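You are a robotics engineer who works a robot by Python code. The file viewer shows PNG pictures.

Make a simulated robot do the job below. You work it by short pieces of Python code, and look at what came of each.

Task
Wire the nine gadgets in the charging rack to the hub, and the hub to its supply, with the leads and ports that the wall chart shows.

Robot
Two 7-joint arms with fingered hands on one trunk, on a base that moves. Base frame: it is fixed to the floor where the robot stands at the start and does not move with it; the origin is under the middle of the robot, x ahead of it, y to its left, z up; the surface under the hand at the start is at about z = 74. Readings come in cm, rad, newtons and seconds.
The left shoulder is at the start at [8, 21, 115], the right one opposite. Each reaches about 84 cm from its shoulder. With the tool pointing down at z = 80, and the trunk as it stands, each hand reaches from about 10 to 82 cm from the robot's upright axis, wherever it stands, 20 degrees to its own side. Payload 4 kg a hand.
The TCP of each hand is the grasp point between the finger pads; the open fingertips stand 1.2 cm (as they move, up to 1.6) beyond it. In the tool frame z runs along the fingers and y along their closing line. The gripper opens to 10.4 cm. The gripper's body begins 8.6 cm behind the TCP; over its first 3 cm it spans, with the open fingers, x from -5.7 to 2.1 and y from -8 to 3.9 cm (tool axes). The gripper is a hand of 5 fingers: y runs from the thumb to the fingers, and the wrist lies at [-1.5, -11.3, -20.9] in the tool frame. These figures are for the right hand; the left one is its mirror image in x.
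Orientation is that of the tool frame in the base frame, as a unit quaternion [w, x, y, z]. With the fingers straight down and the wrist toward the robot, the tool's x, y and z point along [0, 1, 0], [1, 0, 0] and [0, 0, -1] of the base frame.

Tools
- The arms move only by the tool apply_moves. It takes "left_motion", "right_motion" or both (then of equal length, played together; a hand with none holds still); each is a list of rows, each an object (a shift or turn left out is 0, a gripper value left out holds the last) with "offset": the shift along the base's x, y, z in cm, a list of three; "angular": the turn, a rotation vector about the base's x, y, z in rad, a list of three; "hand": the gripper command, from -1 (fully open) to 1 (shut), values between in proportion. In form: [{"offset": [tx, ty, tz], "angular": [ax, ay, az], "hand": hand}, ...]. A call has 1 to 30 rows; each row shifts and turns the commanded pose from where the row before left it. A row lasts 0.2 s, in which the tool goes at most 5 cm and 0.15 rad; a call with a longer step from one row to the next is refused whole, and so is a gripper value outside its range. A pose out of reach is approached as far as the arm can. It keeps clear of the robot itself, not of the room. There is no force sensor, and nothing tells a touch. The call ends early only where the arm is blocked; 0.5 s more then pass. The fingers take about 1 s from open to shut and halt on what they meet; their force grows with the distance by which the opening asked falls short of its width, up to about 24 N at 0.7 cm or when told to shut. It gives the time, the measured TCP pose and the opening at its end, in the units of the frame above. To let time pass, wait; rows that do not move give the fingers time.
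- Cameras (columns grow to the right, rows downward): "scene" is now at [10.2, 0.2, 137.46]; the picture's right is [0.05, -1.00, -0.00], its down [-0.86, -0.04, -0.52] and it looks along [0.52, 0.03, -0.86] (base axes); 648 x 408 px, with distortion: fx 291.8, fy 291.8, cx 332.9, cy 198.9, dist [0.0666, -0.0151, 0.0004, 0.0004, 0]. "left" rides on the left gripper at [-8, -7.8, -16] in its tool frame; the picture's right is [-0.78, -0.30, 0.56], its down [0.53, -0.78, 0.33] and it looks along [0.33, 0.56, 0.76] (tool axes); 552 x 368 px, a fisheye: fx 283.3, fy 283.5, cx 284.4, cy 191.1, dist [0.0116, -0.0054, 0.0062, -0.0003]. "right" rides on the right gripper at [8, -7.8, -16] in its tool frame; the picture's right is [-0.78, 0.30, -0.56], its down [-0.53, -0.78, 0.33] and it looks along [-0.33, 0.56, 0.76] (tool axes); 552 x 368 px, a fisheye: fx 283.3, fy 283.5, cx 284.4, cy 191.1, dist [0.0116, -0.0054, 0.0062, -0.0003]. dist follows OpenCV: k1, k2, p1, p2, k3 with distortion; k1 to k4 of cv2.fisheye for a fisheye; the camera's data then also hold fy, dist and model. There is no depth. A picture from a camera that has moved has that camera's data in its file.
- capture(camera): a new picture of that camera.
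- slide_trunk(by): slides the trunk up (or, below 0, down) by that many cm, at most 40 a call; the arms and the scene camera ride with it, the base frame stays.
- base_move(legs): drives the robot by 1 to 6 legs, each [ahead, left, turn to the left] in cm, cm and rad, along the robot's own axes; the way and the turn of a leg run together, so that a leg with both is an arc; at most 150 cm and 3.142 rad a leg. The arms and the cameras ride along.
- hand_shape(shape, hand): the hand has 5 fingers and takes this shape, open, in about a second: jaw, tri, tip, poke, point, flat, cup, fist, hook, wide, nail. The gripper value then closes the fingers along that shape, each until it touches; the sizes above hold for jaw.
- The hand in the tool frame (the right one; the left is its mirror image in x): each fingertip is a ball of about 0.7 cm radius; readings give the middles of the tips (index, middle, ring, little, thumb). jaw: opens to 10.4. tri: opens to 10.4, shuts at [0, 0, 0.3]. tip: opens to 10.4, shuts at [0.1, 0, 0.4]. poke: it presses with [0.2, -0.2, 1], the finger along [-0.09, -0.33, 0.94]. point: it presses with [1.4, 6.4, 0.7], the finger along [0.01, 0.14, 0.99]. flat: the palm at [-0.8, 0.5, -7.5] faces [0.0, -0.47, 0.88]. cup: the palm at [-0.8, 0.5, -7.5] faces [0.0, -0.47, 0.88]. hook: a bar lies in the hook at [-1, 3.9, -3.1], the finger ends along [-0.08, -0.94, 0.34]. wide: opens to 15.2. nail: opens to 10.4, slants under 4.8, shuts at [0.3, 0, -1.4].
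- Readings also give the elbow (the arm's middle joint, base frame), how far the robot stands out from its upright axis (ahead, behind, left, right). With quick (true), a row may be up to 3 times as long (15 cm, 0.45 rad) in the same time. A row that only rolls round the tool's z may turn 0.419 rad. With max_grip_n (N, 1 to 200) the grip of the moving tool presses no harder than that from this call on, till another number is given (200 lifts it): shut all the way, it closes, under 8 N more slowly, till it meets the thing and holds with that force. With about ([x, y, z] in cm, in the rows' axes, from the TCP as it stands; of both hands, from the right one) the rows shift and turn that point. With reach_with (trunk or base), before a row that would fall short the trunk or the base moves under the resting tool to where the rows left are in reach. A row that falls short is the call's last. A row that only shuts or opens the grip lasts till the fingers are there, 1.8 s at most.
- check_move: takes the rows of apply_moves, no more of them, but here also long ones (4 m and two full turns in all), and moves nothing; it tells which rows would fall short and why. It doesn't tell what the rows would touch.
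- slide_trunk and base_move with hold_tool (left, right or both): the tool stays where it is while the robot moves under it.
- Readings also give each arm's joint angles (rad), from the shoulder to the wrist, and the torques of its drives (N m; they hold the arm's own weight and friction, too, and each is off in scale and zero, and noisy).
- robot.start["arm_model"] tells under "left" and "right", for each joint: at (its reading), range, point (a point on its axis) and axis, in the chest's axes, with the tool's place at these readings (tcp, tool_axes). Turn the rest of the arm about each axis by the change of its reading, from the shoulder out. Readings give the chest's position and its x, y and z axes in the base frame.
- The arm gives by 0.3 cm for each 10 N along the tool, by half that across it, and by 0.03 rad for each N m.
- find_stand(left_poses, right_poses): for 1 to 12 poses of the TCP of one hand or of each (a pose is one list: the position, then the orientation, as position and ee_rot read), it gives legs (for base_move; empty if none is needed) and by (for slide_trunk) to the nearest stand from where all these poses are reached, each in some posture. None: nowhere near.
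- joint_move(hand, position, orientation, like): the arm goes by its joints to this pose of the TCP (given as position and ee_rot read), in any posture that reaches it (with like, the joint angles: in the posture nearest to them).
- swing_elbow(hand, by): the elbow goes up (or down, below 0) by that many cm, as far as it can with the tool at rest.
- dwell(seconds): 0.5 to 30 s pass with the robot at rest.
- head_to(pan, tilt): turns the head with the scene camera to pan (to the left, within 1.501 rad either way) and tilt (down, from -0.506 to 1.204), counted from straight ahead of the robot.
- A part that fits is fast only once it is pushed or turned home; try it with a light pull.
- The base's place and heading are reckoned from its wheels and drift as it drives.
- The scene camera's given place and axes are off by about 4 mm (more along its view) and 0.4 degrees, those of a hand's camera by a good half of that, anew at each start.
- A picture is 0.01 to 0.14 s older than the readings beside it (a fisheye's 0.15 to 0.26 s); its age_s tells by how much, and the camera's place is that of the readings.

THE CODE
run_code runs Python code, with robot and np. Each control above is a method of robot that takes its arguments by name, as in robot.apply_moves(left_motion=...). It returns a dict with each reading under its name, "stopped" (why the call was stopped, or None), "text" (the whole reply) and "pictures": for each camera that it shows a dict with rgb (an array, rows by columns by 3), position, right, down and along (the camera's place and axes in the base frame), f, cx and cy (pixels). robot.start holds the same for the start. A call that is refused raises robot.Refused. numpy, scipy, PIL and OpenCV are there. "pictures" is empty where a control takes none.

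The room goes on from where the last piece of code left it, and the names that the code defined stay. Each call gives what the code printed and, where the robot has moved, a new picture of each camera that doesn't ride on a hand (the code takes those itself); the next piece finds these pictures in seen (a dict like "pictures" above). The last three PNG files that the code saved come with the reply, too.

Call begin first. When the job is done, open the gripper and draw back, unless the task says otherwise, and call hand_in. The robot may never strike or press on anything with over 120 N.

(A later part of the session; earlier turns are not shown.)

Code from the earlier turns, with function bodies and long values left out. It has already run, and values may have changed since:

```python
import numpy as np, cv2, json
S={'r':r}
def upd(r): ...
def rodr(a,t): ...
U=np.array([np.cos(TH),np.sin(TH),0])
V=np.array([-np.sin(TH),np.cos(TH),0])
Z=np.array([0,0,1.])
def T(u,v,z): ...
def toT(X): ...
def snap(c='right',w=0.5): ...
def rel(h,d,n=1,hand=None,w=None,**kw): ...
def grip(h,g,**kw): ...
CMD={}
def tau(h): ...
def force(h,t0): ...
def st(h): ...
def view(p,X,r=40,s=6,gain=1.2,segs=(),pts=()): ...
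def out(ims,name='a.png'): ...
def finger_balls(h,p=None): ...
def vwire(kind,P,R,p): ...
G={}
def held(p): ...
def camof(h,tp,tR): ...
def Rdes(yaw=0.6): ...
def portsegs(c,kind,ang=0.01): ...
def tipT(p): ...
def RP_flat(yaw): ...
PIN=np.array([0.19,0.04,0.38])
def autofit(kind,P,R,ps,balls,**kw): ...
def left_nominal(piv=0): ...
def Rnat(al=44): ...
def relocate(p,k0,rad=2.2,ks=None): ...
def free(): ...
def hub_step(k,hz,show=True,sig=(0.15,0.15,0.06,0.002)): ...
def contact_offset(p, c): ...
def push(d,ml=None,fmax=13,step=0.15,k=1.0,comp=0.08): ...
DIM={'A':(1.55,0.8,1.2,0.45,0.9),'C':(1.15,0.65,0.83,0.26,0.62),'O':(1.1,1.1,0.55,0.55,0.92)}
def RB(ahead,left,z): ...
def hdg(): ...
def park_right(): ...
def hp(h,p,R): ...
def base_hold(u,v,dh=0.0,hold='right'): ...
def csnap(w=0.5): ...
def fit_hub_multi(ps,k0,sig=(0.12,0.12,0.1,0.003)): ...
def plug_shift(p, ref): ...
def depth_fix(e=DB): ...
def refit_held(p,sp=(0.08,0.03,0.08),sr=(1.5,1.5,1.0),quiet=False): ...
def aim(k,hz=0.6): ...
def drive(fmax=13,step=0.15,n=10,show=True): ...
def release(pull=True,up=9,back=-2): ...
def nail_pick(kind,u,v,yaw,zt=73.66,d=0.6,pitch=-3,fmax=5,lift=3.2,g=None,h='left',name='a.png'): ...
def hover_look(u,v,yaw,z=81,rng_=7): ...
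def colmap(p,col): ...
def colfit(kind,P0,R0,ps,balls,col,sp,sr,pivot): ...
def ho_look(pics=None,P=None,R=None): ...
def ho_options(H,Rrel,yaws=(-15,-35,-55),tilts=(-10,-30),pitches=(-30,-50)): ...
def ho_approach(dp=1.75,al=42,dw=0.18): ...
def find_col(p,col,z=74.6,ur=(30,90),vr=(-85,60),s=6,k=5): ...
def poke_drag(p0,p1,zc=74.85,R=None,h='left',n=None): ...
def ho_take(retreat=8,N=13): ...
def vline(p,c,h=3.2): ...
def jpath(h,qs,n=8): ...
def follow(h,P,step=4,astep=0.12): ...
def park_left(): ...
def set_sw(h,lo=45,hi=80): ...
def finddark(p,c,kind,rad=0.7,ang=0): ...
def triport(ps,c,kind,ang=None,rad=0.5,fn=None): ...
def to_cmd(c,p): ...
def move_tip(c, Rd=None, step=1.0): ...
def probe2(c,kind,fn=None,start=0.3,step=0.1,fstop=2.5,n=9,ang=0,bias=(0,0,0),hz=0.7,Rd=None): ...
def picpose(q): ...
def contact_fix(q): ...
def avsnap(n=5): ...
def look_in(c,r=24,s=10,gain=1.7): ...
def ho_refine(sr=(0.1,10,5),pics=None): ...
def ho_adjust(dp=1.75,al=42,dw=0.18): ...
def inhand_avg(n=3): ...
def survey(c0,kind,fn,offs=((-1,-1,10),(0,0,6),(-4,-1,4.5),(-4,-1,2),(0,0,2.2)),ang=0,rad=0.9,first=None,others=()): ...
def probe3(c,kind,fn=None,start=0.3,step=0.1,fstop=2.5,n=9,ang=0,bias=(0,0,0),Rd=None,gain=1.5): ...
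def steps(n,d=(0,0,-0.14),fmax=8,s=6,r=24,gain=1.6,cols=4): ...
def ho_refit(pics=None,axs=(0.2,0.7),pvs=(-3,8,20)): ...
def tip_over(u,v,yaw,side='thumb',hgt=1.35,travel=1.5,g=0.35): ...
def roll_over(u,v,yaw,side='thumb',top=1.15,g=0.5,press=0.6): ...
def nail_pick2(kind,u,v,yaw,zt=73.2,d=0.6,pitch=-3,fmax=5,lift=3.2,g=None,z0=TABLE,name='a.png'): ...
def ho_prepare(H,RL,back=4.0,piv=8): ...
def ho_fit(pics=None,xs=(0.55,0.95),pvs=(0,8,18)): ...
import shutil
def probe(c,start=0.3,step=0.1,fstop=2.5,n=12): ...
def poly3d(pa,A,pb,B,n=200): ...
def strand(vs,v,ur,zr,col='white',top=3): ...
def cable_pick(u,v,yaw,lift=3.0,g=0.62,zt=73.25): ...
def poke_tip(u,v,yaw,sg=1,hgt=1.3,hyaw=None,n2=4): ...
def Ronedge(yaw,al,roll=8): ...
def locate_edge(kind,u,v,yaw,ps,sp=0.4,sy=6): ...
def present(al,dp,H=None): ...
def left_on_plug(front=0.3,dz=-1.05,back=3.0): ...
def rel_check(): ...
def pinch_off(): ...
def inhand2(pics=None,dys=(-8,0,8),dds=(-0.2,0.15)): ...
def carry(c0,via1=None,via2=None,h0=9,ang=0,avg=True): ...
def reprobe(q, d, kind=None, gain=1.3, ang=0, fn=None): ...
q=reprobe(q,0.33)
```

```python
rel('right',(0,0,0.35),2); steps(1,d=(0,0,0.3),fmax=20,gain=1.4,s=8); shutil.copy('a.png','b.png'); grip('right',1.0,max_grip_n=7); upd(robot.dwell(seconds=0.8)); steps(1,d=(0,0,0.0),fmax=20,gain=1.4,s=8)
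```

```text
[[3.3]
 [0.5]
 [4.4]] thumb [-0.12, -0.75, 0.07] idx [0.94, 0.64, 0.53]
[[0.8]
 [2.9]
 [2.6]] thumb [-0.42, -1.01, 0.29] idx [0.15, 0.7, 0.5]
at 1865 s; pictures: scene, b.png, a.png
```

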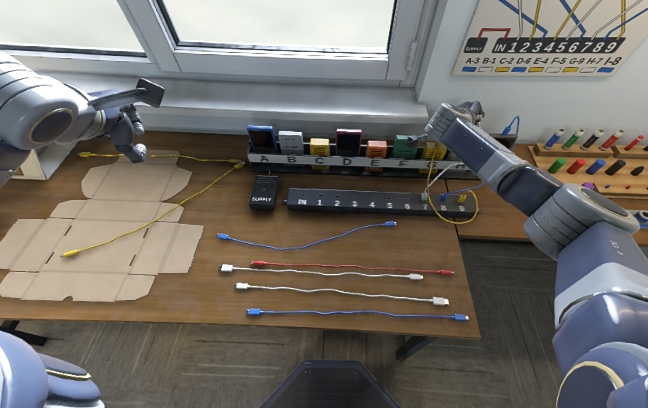

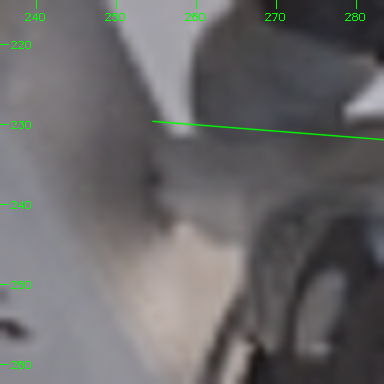

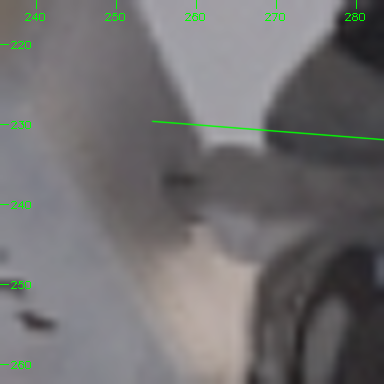

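```python
steps(2,d=(-0.02,0.13,0),fmax=20,gain=1.4); shutil.copy('a.png','b.png'); grip('right',1.0,max_grip_n=9); steps(8,d=(-0.01,0.02,-0.14),fmax=11,gain=1.4)
```

```text
[[1.3 1.4]
 [2.1 1.1]
 [2.5 1.1]] thumb [-0.23, -1.06, 0.27] idx [0.15, 0.7, 0.5]
[[ 2.4  1.4  1.1  0.4  0.5  0.1  1.4]
 [ 0.3  1.5  1.3  1.8  2.2  3.   2.6]
 [ 2.6  5.2  6.1  7.2  8.  10.5 11.1]] thumb [-0.52, -0.94, 0.23] idx [0.08, 0.65, 0.53]
at 1874 s; pictures: scene, b.png, a.png
```

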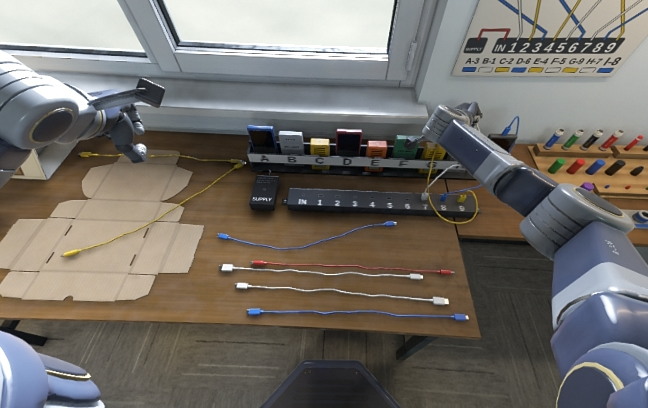

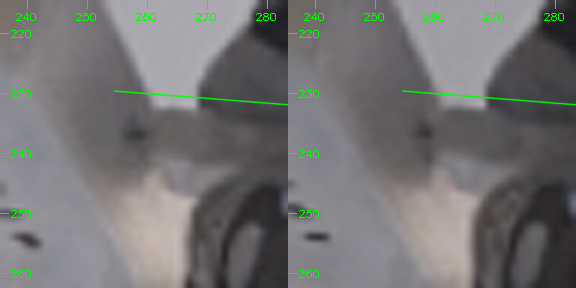

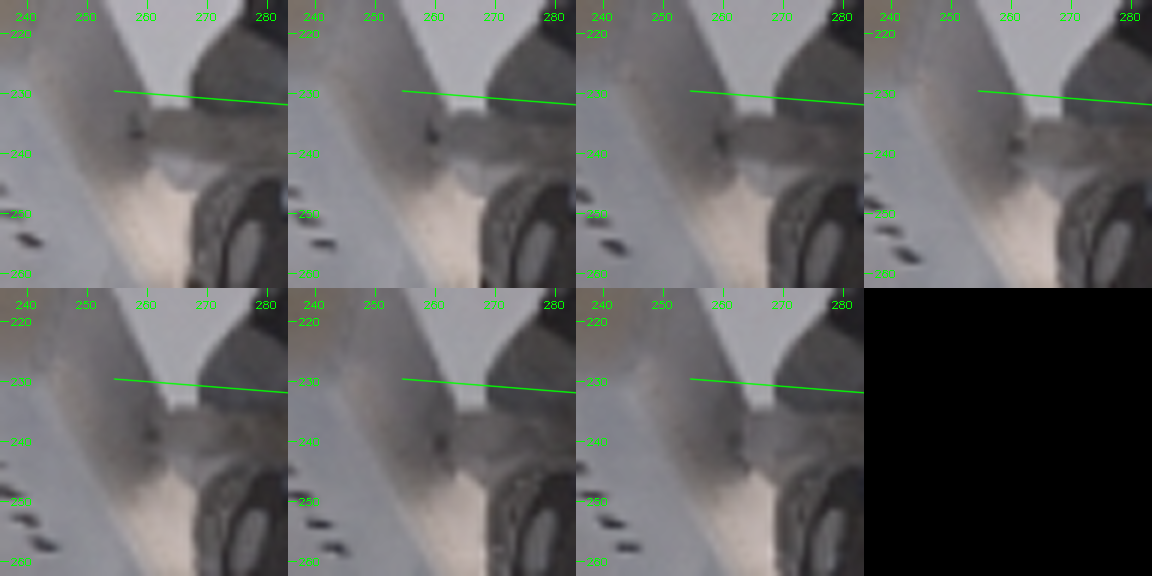

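```python
rel('right',(-0.08,0.04,0)); steps(4,d=(-0.02,0.02,-0.12),fmax=13.5,gain=1.4,s=8)
```

```text
[[ 1.7  1.5]
 [ 2.   2.3]
 [12.6 13.5]] thumb [-0.52, -0.94, 0.23] idx [0.06, 0.71, 0.48]
at 1876 s; pictures: scene, a.png
```

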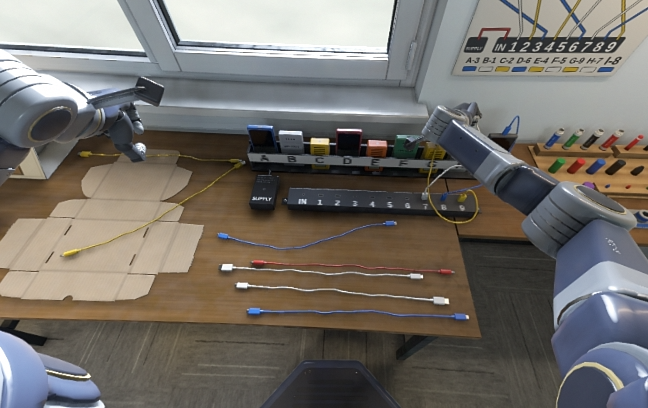

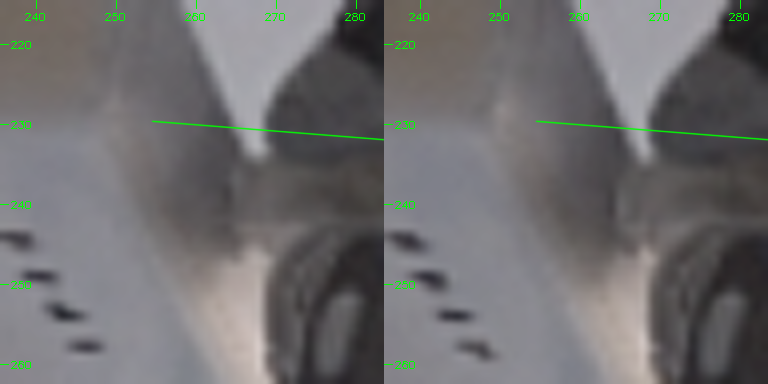

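```python
steps(4,d=(0,-0.1,0),fmax=16,gain=1.4,s=7)
```

```text
[[ 1.6  2.6  2.3  0.3]
 [ 2.3  3.3  4.4  6.2]
 [13.1 12.9 11.9 12.2]] thumb [-0.45, -0.91, 0.18] idx [0.15, 0.81, 0.54]
at 1880 s; pictures: scene, a.png
```

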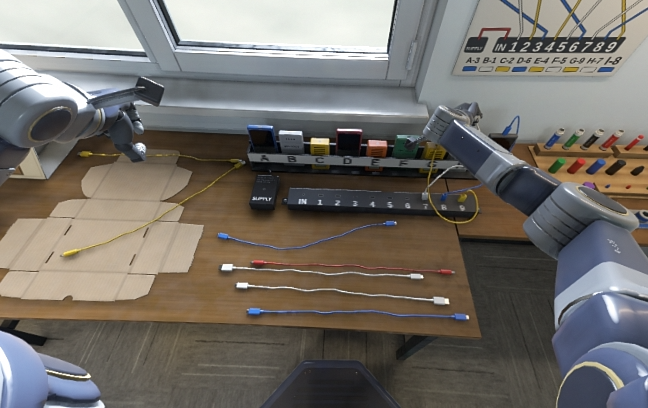

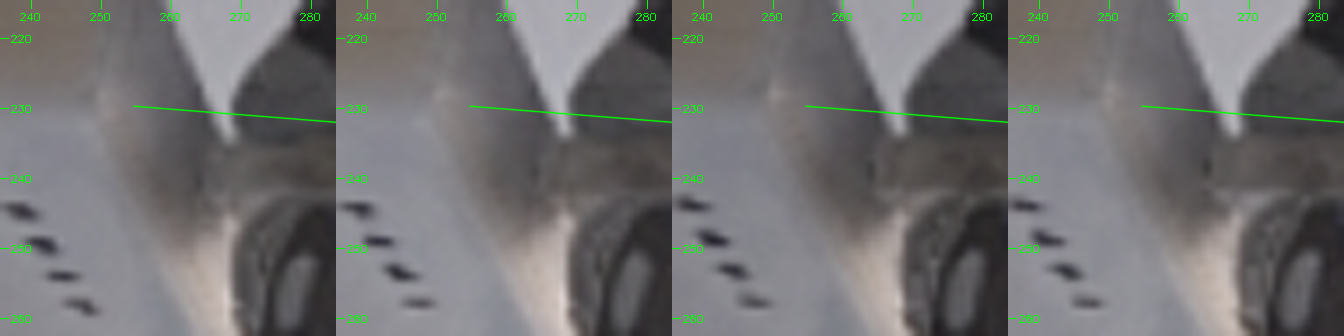

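```python
rel('right',(0,0.3,0)); steps(6,d=(0,0.1,0),fmax=16,gain=1.4,s=6,cols=3)
```

```text
[[ 2.5  3.1  3.5  3.9  4.1  4.9]
 [ 2.4  0.5 -0.6 -1.7 -2.1 -3.6]
 [10.6 10.6  9.4  9.9  9.3  8.7]] thumb [-0.37, -0.8, 0.24] idx [0.15, 0.81, 0.54]
at 1886 s; pictures: scene, a.png
```

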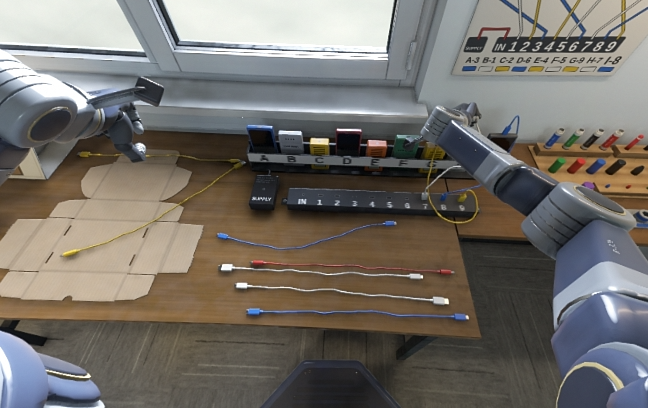

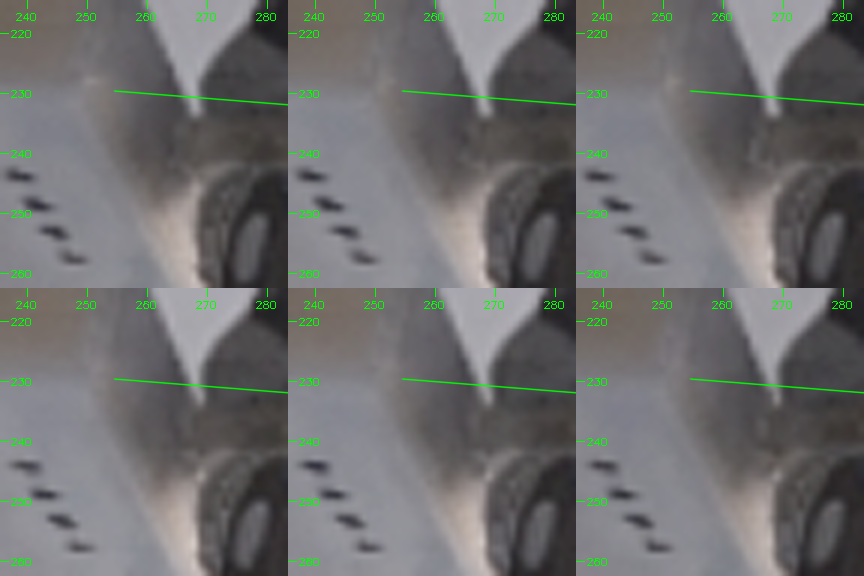

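```python
rel('right',(0.12,-0.33,0)); steps(3,d=(0,0,-0.12),fmax=13,gain=1.4); shutil.copy('a.png','b.png')
log=[]
for i in range(10):
    rel('right',(0,0,0.2)); upd(robot.dwell(seconds=0.5)); f=force('right',S['t0']); log.append(np.round(f,1))
    if f[2]<-3: break
print(np.array(log).T); steps(1,d=(0,0,0),fmax=20,gain=1.4,s=9)
```

```text
[[ 0.9  1.8  0.4]
 [ 1.3  1.5  2.7]
 [11.  11.5 11.9]] thumb [-0.37, -0.8, 0.24] idx [0.15, 0.81, 0.54]
[[ 2.   1.2  1.6  4.4  2.7  2.9  3.5]
 [ 1.4  1.3  1.  -0.4  0.3  0.5 -0.2]
 [ 9.7  6.8  4.2  1.4  0.3 -2.1 -3.7]]
[[ 3.4]
 [-0. ]
 [-3.8]] thumb [-0.15, -0.9, 0.37] idx [0.15, 0.81, 0.54]
at 1897 s; pictures: scene, b.png, a.png
```

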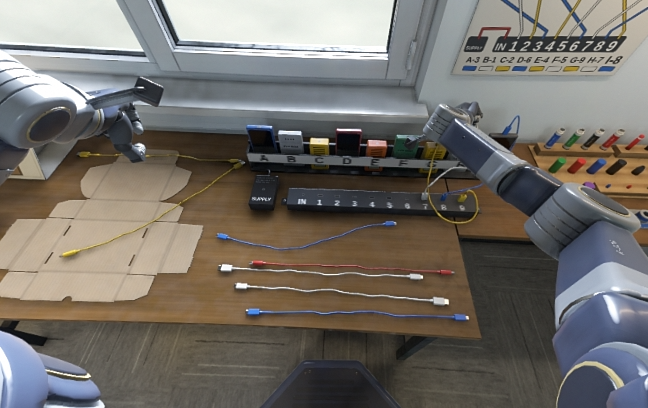

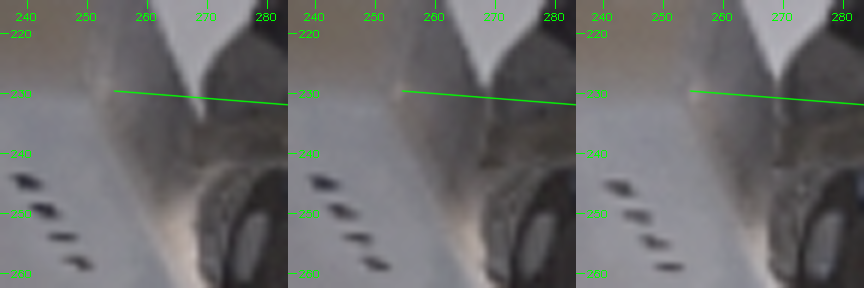

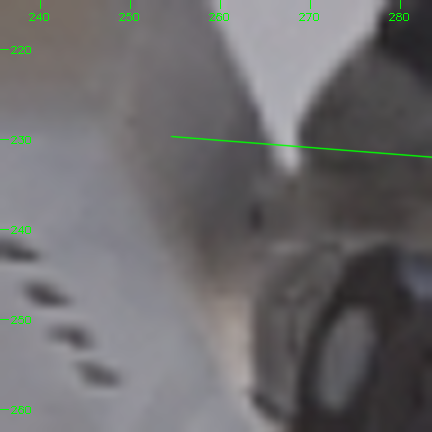

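```python
rel('right',(0.2,0,-0.55)); upd(robot.dwell(seconds=0.5)); print(force('right',S['t0'])); grip('right',0.55,max_grip_n=200); rel('right',(0,0,0.9),2); steps(1,d=(0,0,0),fmax=20,gain=1.4,s=12,r=26)
```

```text
[0.4  0.79 3.12]
[[-0.3]
 [ 0.3]
 [ 0.3]] thumb [0.0, -2.0, 0.31] idx [-0.02, 1.83, 0.42]
at 1902 s; pictures: scene, a.png
```

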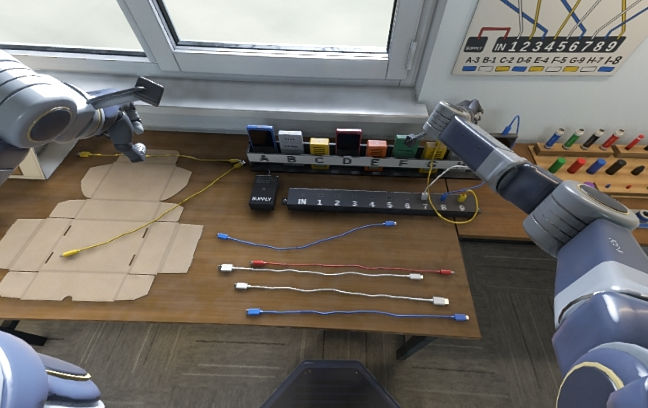

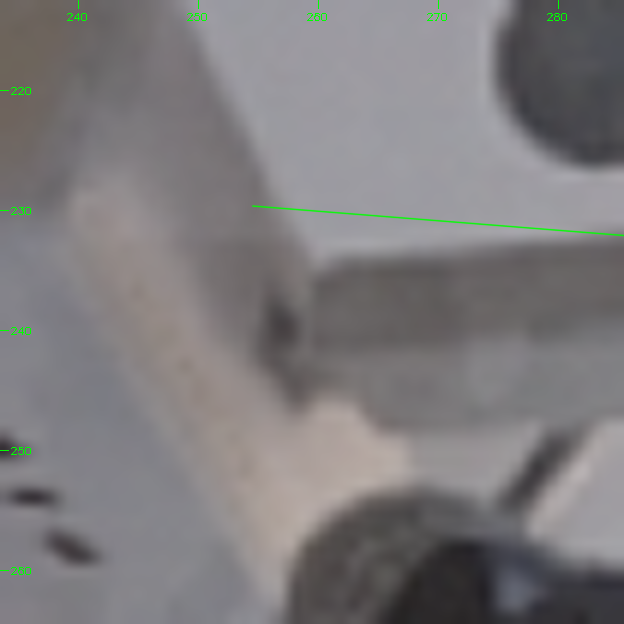

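```python
import inspect
p=snap('right'); ps=snap('scene')
from PIL import Image
Image.fromarray(p['rgb']).resize((1104,736),Image.LANCZOS).save('b.png')
out([view(p,T(77.5,-72,90),40,9,1.5),view(ps,T(77.5,-72,90),40,9,1.5)])
st('right')
```

```text
right tcp [ 77.47 -71.5   89.82] q [ 0.43  1.14 -1.4   0.71  0.07 -1.    0.58] elb [ 37.17 -68.62 110.42] sw 72 open 2.43
at 1903 s; pictures: scene, b.png, a.png
```

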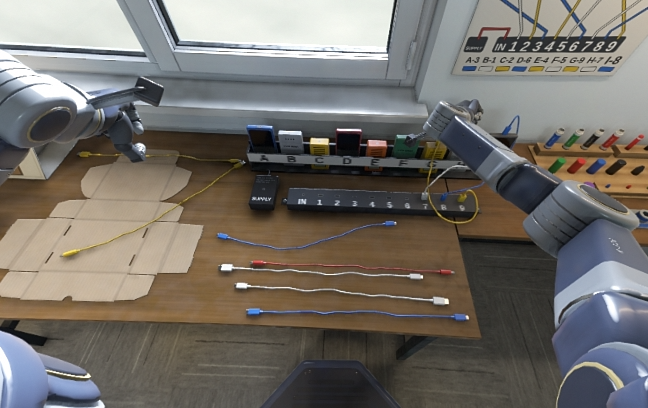

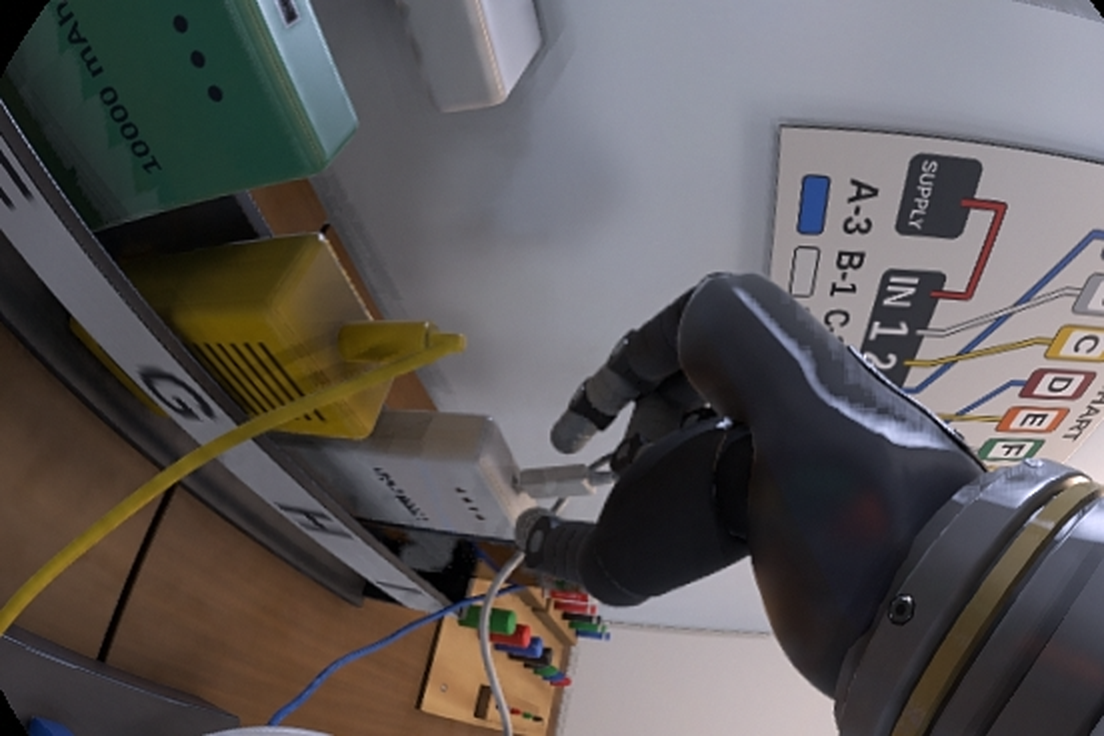

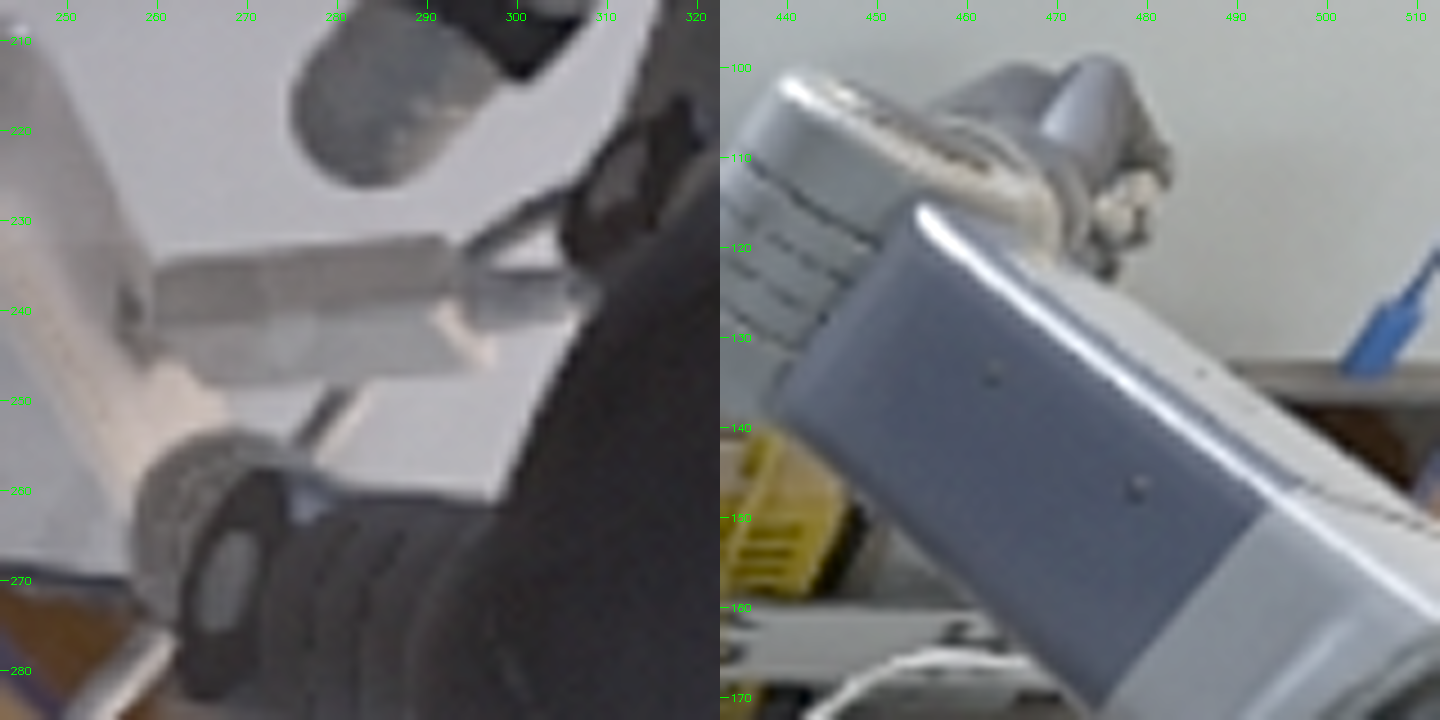

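```python
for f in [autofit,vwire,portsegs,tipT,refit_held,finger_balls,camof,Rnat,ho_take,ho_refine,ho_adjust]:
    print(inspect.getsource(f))
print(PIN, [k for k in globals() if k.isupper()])
p=csnap()
vert=np.array([[T(*q),T(*q)+Z*3.0]])
out([view(p,T(*q)+Z*1.2,30,12,1.5,segs=[(vert,(0,255,0)),(portsegs(q,'C',0),(255,0,0)),(vwire('C',T(*q)+Z*0.0,Rdes(0),p),(255,0,255))]),view(p,T(*q)+Z*1.2,30,12,1.5)])
```

```text
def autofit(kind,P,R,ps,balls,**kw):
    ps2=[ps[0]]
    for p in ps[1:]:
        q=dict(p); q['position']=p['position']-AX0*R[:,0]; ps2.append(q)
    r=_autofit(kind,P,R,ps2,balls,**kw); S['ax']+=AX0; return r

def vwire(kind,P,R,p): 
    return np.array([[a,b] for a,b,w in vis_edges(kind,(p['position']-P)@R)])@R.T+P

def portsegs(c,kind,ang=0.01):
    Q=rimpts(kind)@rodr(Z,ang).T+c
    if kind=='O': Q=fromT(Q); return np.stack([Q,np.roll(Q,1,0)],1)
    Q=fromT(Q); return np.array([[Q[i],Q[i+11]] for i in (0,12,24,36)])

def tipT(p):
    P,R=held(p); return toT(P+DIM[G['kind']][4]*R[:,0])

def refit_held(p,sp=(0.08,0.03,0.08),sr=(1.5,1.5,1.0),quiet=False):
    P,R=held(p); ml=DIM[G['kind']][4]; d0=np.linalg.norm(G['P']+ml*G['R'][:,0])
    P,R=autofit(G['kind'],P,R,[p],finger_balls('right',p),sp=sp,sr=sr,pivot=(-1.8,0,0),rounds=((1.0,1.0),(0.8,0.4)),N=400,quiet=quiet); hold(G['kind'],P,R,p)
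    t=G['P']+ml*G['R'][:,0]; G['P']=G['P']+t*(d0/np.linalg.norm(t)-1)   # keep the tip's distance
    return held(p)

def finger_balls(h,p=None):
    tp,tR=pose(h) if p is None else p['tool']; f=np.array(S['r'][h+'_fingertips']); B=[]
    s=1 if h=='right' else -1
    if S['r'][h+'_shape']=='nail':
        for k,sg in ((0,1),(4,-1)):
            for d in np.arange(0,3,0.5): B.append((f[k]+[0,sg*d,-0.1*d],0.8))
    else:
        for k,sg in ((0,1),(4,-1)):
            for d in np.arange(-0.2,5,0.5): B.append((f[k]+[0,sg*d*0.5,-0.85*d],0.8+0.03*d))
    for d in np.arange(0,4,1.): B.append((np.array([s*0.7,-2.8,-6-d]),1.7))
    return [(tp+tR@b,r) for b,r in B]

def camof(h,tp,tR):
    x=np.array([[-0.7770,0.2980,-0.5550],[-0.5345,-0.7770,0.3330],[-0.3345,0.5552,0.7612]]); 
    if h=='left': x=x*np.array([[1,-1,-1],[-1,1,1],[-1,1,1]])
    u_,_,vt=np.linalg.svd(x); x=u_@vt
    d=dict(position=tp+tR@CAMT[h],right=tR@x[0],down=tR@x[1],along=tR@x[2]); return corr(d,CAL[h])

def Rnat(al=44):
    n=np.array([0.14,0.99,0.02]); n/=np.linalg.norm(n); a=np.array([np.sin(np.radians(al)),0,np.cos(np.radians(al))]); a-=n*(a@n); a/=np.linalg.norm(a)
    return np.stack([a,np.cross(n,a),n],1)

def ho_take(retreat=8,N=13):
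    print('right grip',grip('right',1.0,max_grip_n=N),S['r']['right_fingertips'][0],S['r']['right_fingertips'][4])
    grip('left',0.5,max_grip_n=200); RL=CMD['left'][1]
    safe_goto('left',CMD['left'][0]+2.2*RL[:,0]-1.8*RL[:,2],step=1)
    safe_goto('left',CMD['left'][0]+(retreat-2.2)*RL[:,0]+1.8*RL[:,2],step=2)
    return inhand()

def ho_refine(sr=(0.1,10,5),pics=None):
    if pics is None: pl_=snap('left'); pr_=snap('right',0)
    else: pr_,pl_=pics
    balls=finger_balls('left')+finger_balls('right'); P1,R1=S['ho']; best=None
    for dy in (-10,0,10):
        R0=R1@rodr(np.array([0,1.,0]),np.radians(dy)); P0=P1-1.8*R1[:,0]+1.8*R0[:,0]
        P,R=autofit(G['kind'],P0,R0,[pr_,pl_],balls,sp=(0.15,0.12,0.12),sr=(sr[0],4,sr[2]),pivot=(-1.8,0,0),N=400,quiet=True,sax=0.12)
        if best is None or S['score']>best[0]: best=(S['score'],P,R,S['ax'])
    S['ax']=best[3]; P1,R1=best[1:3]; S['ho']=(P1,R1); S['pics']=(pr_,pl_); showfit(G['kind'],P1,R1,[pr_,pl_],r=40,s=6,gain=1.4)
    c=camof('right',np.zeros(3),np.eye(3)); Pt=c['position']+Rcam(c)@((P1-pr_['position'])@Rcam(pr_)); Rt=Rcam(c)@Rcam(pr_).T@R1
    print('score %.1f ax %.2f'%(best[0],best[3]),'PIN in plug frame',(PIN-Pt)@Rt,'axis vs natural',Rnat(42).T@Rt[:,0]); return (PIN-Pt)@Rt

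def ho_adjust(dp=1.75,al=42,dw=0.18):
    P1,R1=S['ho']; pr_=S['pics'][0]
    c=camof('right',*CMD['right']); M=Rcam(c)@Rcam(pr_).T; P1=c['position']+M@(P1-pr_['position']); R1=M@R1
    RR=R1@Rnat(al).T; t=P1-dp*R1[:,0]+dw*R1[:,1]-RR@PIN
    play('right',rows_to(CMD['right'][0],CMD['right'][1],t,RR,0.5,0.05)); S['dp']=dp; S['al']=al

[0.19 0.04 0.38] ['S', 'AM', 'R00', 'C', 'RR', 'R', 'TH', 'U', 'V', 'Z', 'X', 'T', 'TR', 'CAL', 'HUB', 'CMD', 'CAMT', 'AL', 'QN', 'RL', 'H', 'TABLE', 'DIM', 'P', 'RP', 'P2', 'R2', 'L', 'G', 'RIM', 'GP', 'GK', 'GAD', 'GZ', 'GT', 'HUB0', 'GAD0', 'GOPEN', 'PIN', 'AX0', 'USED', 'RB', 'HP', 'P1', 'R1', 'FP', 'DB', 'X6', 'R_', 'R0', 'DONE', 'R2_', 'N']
at 1903 s; pictures: scene, a.png
```

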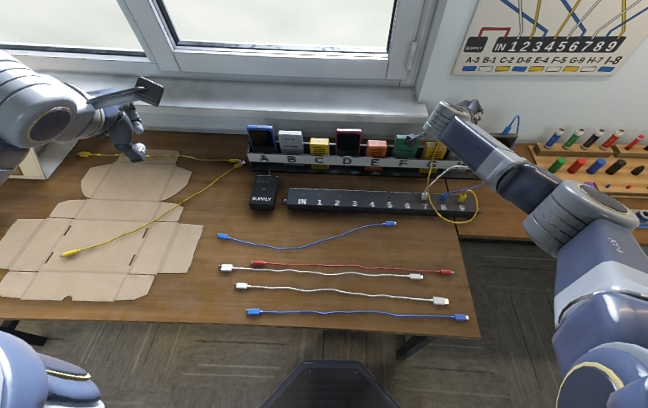

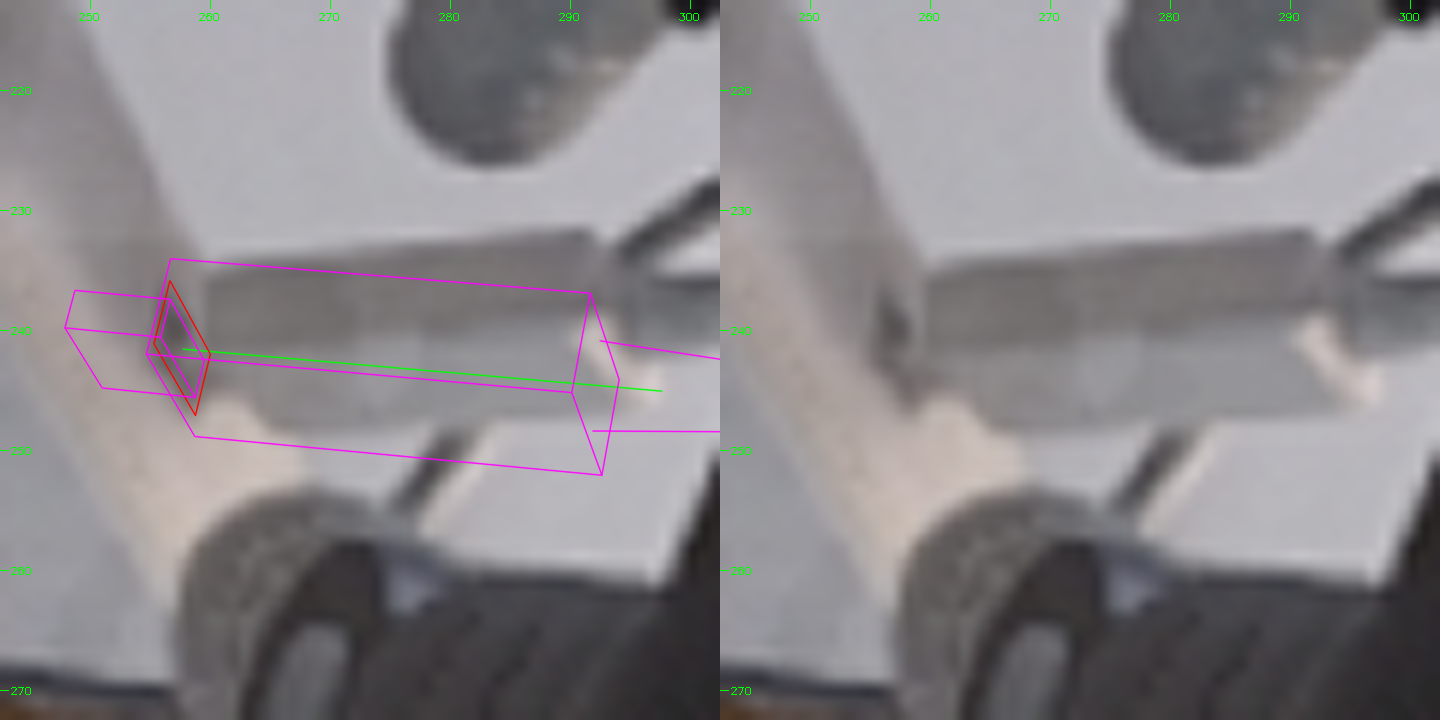

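```python
print(DIM)
res=[]
for lv in (-8,0,8):
  for lu in (0,8):
    R0=rodr(U,np.radians(-lv))@rodr(V,np.radians(lu))@Rdes(0); P0=T(*q)-0.3*R0[:,0]
    P,R=autofit('C',P0,R0,[p],finger_balls('right',p),sp=(0.1,0.05,0.05),sr=(4,4,4),pivot=(0.5,0,0),rounds=((1.0,1.0),(0.8,0.4)),N=500,quiet=True)
    res.append((S['score'],P,R)); print(lv,lu,round(S['score'],1),toT(P)-q,'up',toT(-R[:,0]),'w',toT(R[:,1]))
res.sort(key=lambda t:-t[0]); _,P,R=res[0]
out([view(p,T(*q)+Z*1.2,30,12,1.5,segs=[(vwire('C',P,R,p),(255,0,255))]),view(p,T(*q)+Z*1.2,30,12,1.5,segs=[(vwire('C',res[2][1],res[2][2],p),(255,0,255))])])
```

```text
{'A': (1.55, 0.8, 1.2, 0.45, 0.9), 'C': (1.15, 0.65, 0.83, 0.26, 0.62), 'O': (1.1, 1.1, 0.55, 0.55, 0.92)}
-8 0 12.9 [0.06 0.01 0.32] up [ 0.15 -0.02  0.99] w [-0.02  1.    0.02]
-8 8 14.2 [ 0.06 -0.04  0.37] up [ 0.21 -0.08  0.97] w [-0.    1.    0.09]
0 0 14.1 [0.04 0.02 0.36] up [0.12 0.06 0.99] w [-0.03  1.   -0.06]
0 8 15.1 [ 0.04 -0.    0.35] up [0.16 0.03 0.99] w [-0.02  1.   -0.03]
8 0 14.4 [0.02 0.04 0.41] up [0.08 0.15 0.99] w [-0.02  0.99 -0.15]
8 8 15.1 [0.03 0.01 0.38] up [0.12 0.1  0.99] w [-0.03  0.99 -0.1 ]
at 1903 s; pictures: a.png
```

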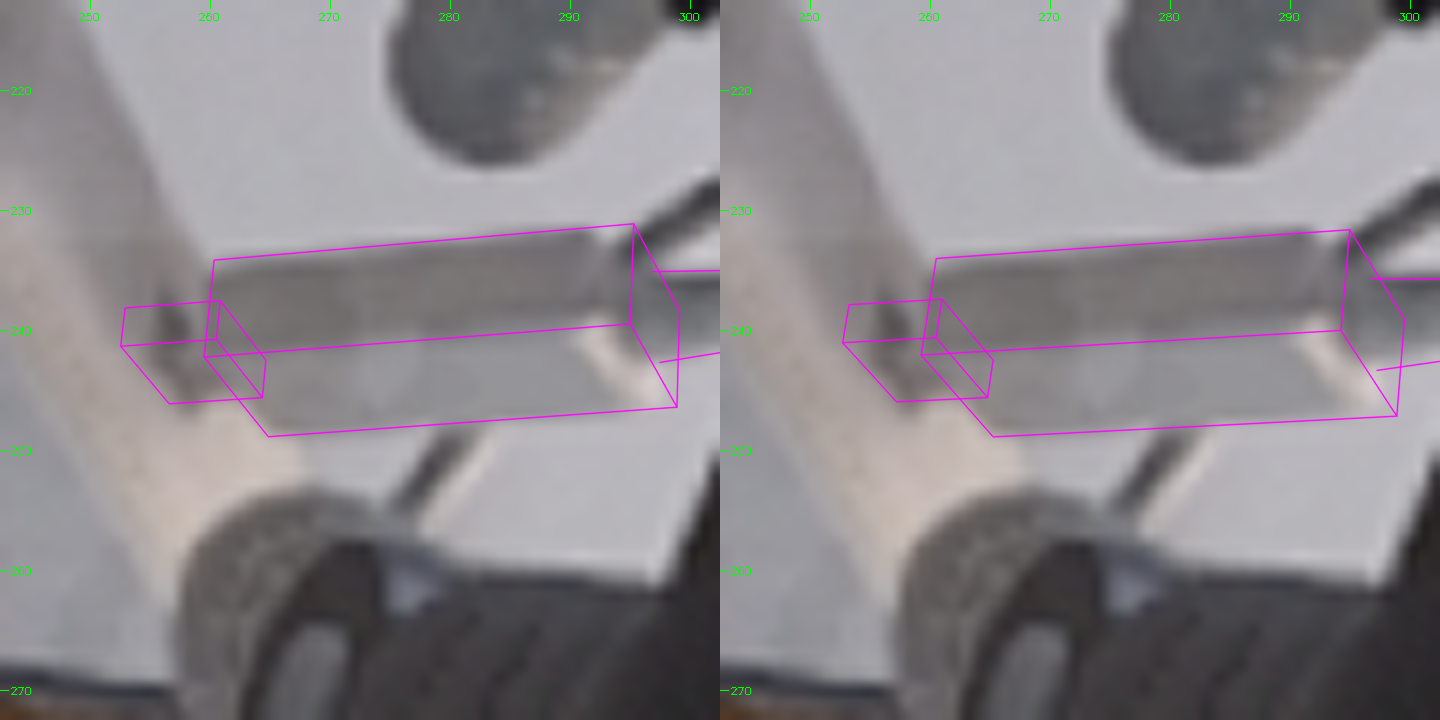

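```python
up=np.array([0.135,0.07,0.988]); tgt=q+np.array([0.035,0.0,0.36])+1.65*up
pin=toT(CMD['right'][0]+CMD['right'][1]@PIN); print(pin,tgt,tgt-pin, 'Rnat axes in table',toT((CMD['right'][1]@Rnat(42)).T))
print('G pinch',pinch_off(), toT(held(p)[0])-q)
```

```text
[ 77.47 -71.53  89.44] [ 77.74 -72.03  89.92] [ 0.27 -0.5   0.48] Rnat axes in table [[ 0.01 -0.04 -1.  ]
 [-0.06  1.   -0.05]
 [ 1.    0.06  0.01]]
PIN in plug frame [-1.57 -0.04  0.04]
G pinch [-1.57 -0.04  0.04] [-0.08  0.65 -0.06]
at 1903 s; pictures: none, as the robot has not moved
```

```python
rel('right',(0.0,0,0.5),2); rel('right',(0.08,-0.53,0),2)
p1=csnap()
S['t0']=tau('right')
print(grip('right',1.0,max_grip_n=9),S['r']['right_fingertips'][0],S['r']['right_fingertips'][4])
p2=csnap(); print(force('right',S['t0']))
up0=[(vwire('C',T(*q)+Z*0.35,Rdes(0),p2),(255,0,255))]
out([[view(p1,T(*q)+Z*1.2,30,10,1.5),view(p2,T(*q)+Z*1.2,30,10,1.5)],[view(p1,T(*q)+Z*1.2,30,10,1.5,segs=up0),view(p2,T(*q)+Z*1.2,30,10,1.5,segs=up0)]])
```

```text
0.24 [0.33, 0.59, 0.42] [-0.01, -1.01, 0.31]
[ 1.56 -0.48  0.11]
at 1907 s; pictures: scene, a.png
```

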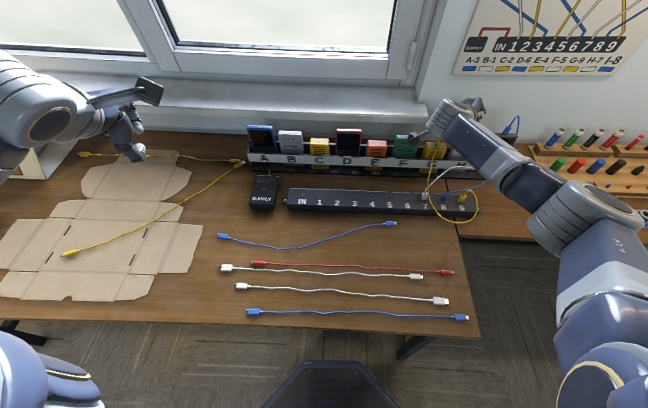

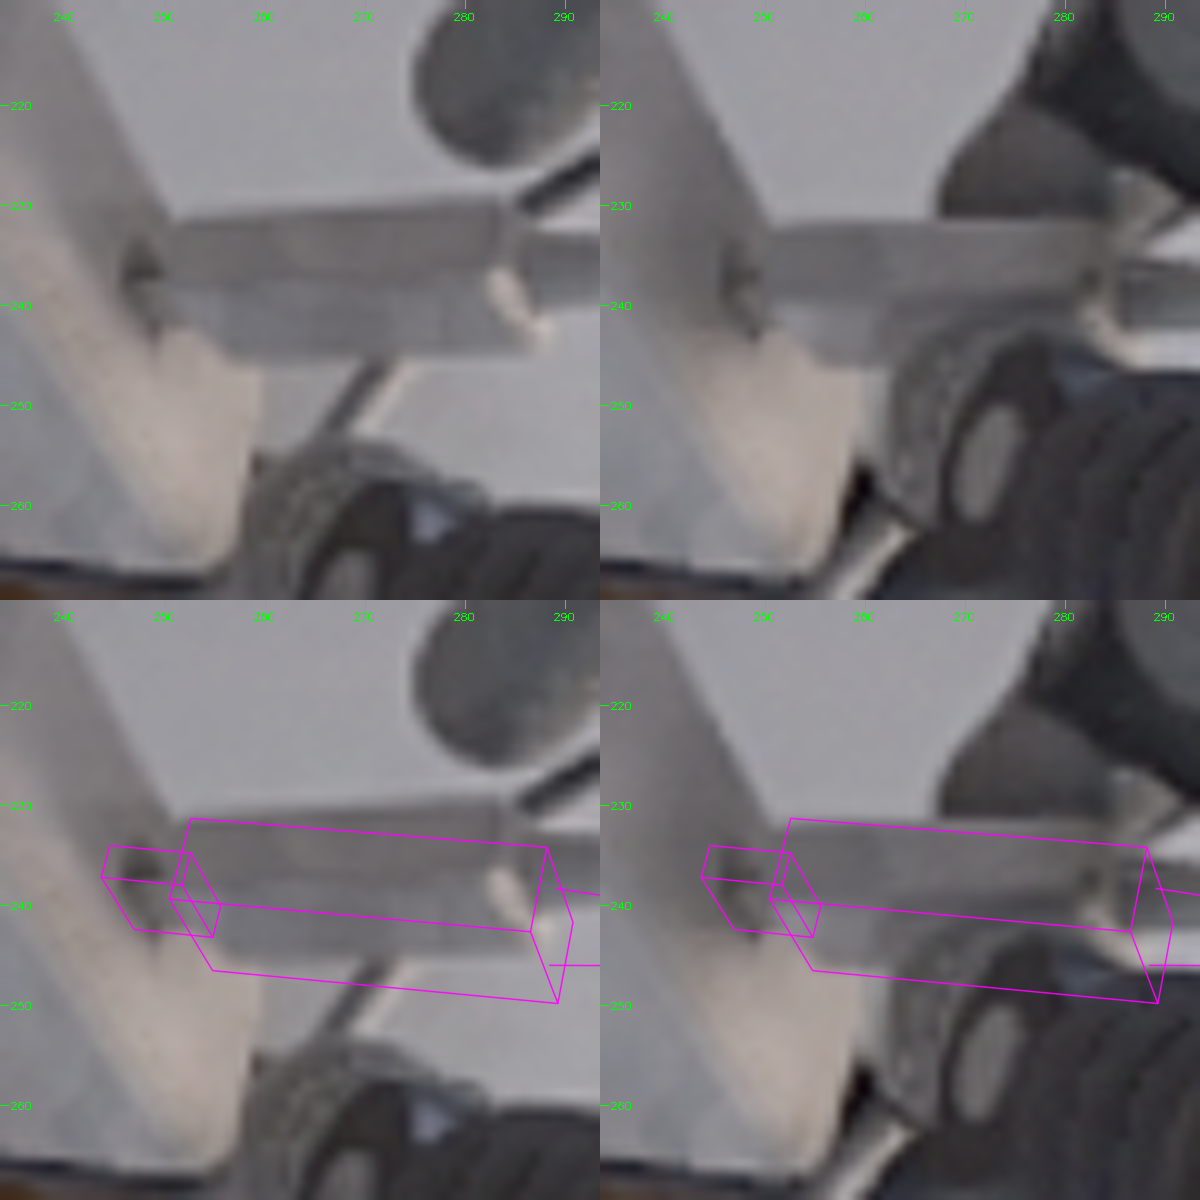

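```python
def tipsm():
    f=np.array(S['r']['right_fingertips']); return (f[0]+f[4])/2
def push2(moves,c,fmax=12.5,comp=1.0,s=7,r=24,cols=4,gain=1.6,m0=None):
    ims=[]; log=[]
    if m0 is not None or 'm0' not in S: S['m0']=tipsm() if m0 is None else m0; S['cv']=0.
    for d in moves:
        dv=-comp*toT(CMD['right'][1]@(tipsm()-S['m0']))[1]-S['cv']; S['cv']+=dv
        rel('right',np.array(d,float)+[0,dv,0]); p=csnap(); f=force('right',S['t0']); S['last']=p
        log.append(np.r_[f,toT(CMD['right'][1]@(tipsm()-S['m0'])),S['r']['right_opening']])
        ims.append(view(p,T(*c)+Z*1.0,r,s,gain,segs=[(np.array([[T(*c)+T(0.5,0.4,0.3),T(*c)+T(0.5,0.4,2.6)]])+T(0.25,0.1,0)*(G['kind']=='O'),(0,255,0))]))
        if f[2]>fmax: break
    print(np.round(np.array(log).T,2),'thumb',S['r']['right_fingertips'][4],'idx',S['r']['right_fingertips'][0])
    cols=min(cols,len(ims)); ims+=[ims[0]*0]*(-len(ims)%cols); out([ims[i:i+cols] for i in range(0,len(ims),cols)])
push2([(-0.04,-0.08,-0.08),(-0.04,-0.08,-0.08),(0,0,-0.12),(0,0,-0.12)],q,fmax=7,m0=tipsm())
```

```text
[[ 0.26  1.45  1.18  0.57]
 [ 0.36  0.87  1.58  1.32]
 [ 1.89  3.2   4.6   6.43]
 [ 0.    0.    0.    0.05]
 [ 0.    0.    0.   -0.03]
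 [ 0.    0.    0.    0.02]
 [ 0.14  0.14  0.14  0.14]] thumb [0.02, -1.07, 0.36] idx [0.24, 0.75, 0.39]
at 1911 s; pictures: scene, a.png
```

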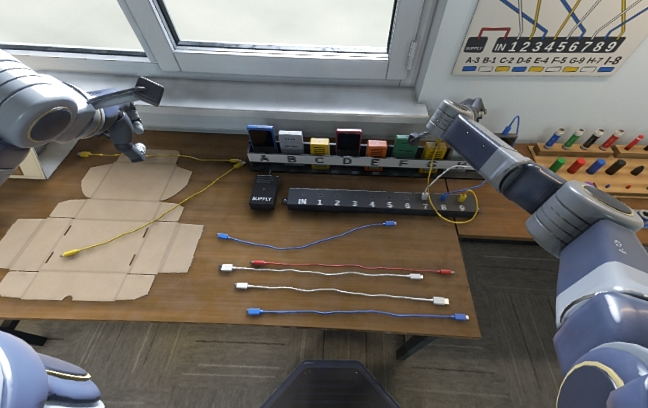

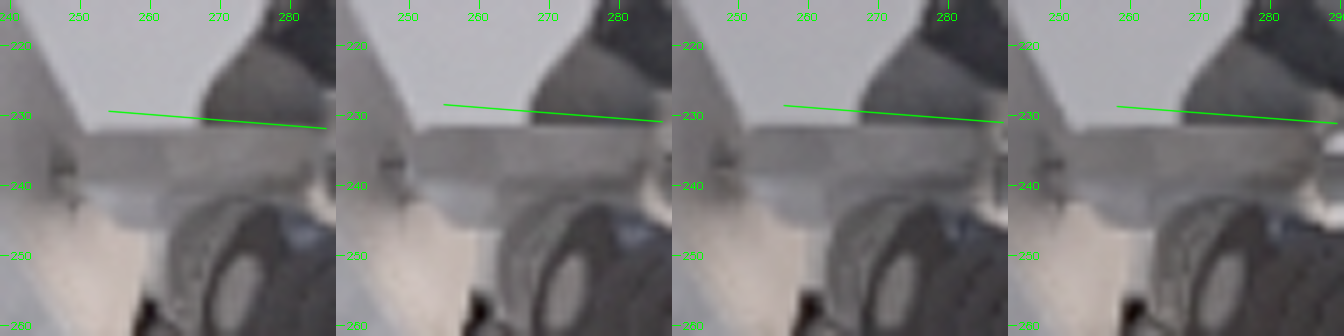

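```python
rel('right',(0,0,0.2)); p=csnap(); print(force('right',S['t0']))
def fit_in_slot(p,c,gap=0.33,kind=None,lvs=(-8,0,8),lus=(0,6)):
    kind=kind or G['kind']; res=[]
    for lv in lvs:
      for lu in lus:
        R0=rodr(U,np.radians(-lv))@rodr(V,np.radians(lu))@Rdes(0); P0=T(*c)-gap*R0[:,0]
        P,R=autofit(kind,P0,R0,[p],finger_balls('right',p),sp=(0.1,0.07,0.07),sr=(3,4,4),pivot=(0.5,0,0),rounds=((1.0,1.0),(0.8,0.4)),N=500,quiet=True)
        res.append((S['score'],P,R)); print(lv,lu,round(S['score'],1),toT(P)-c,'up',toT(-R[:,0]),'w',toT(R[:,1]))
    res.sort(key=lambda t:-t[0]); return res
res=fit_in_slot(p,q); _,P,R=res[0]
out([view(p,T(*q)+Z*1.2,26,14,1.7,segs=[(vwire('C',P,R,p),(255,0,255))]),view(p,T(*q)+Z*1.2,26,14,1.7)])
```

```text
[0.72 1.74 3.69]
-8 0 13.5 [-0.04 -0.06  0.31] up [ 0.12 -0.11  0.99] w [-0.02  0.99  0.11]
-8 6 13.0 [-0.03 -0.07  0.3 ] up [ 0.14 -0.13  0.98] w [-0.02  0.99  0.14]
0 0 13.9 [-0.04 -0.05  0.32] up [ 0.08 -0.03  1.  ] w [-0.03  1.    0.03]
0 6 14.3 [-0.04 -0.06  0.31] up [ 0.1  -0.06  0.99] w [-0.02  1.    0.07]
8 0 13.6 [-0.06 -0.03  0.32] up [0.03 0.06 1.  ] w [-0.04  1.   -0.06]
8 6 13.5 [-0.07 -0.05  0.33] up [0.06 0.03 1.  ] w [-0.03  1.   -0.03]
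at 1912 s; pictures: scene, a.png
```

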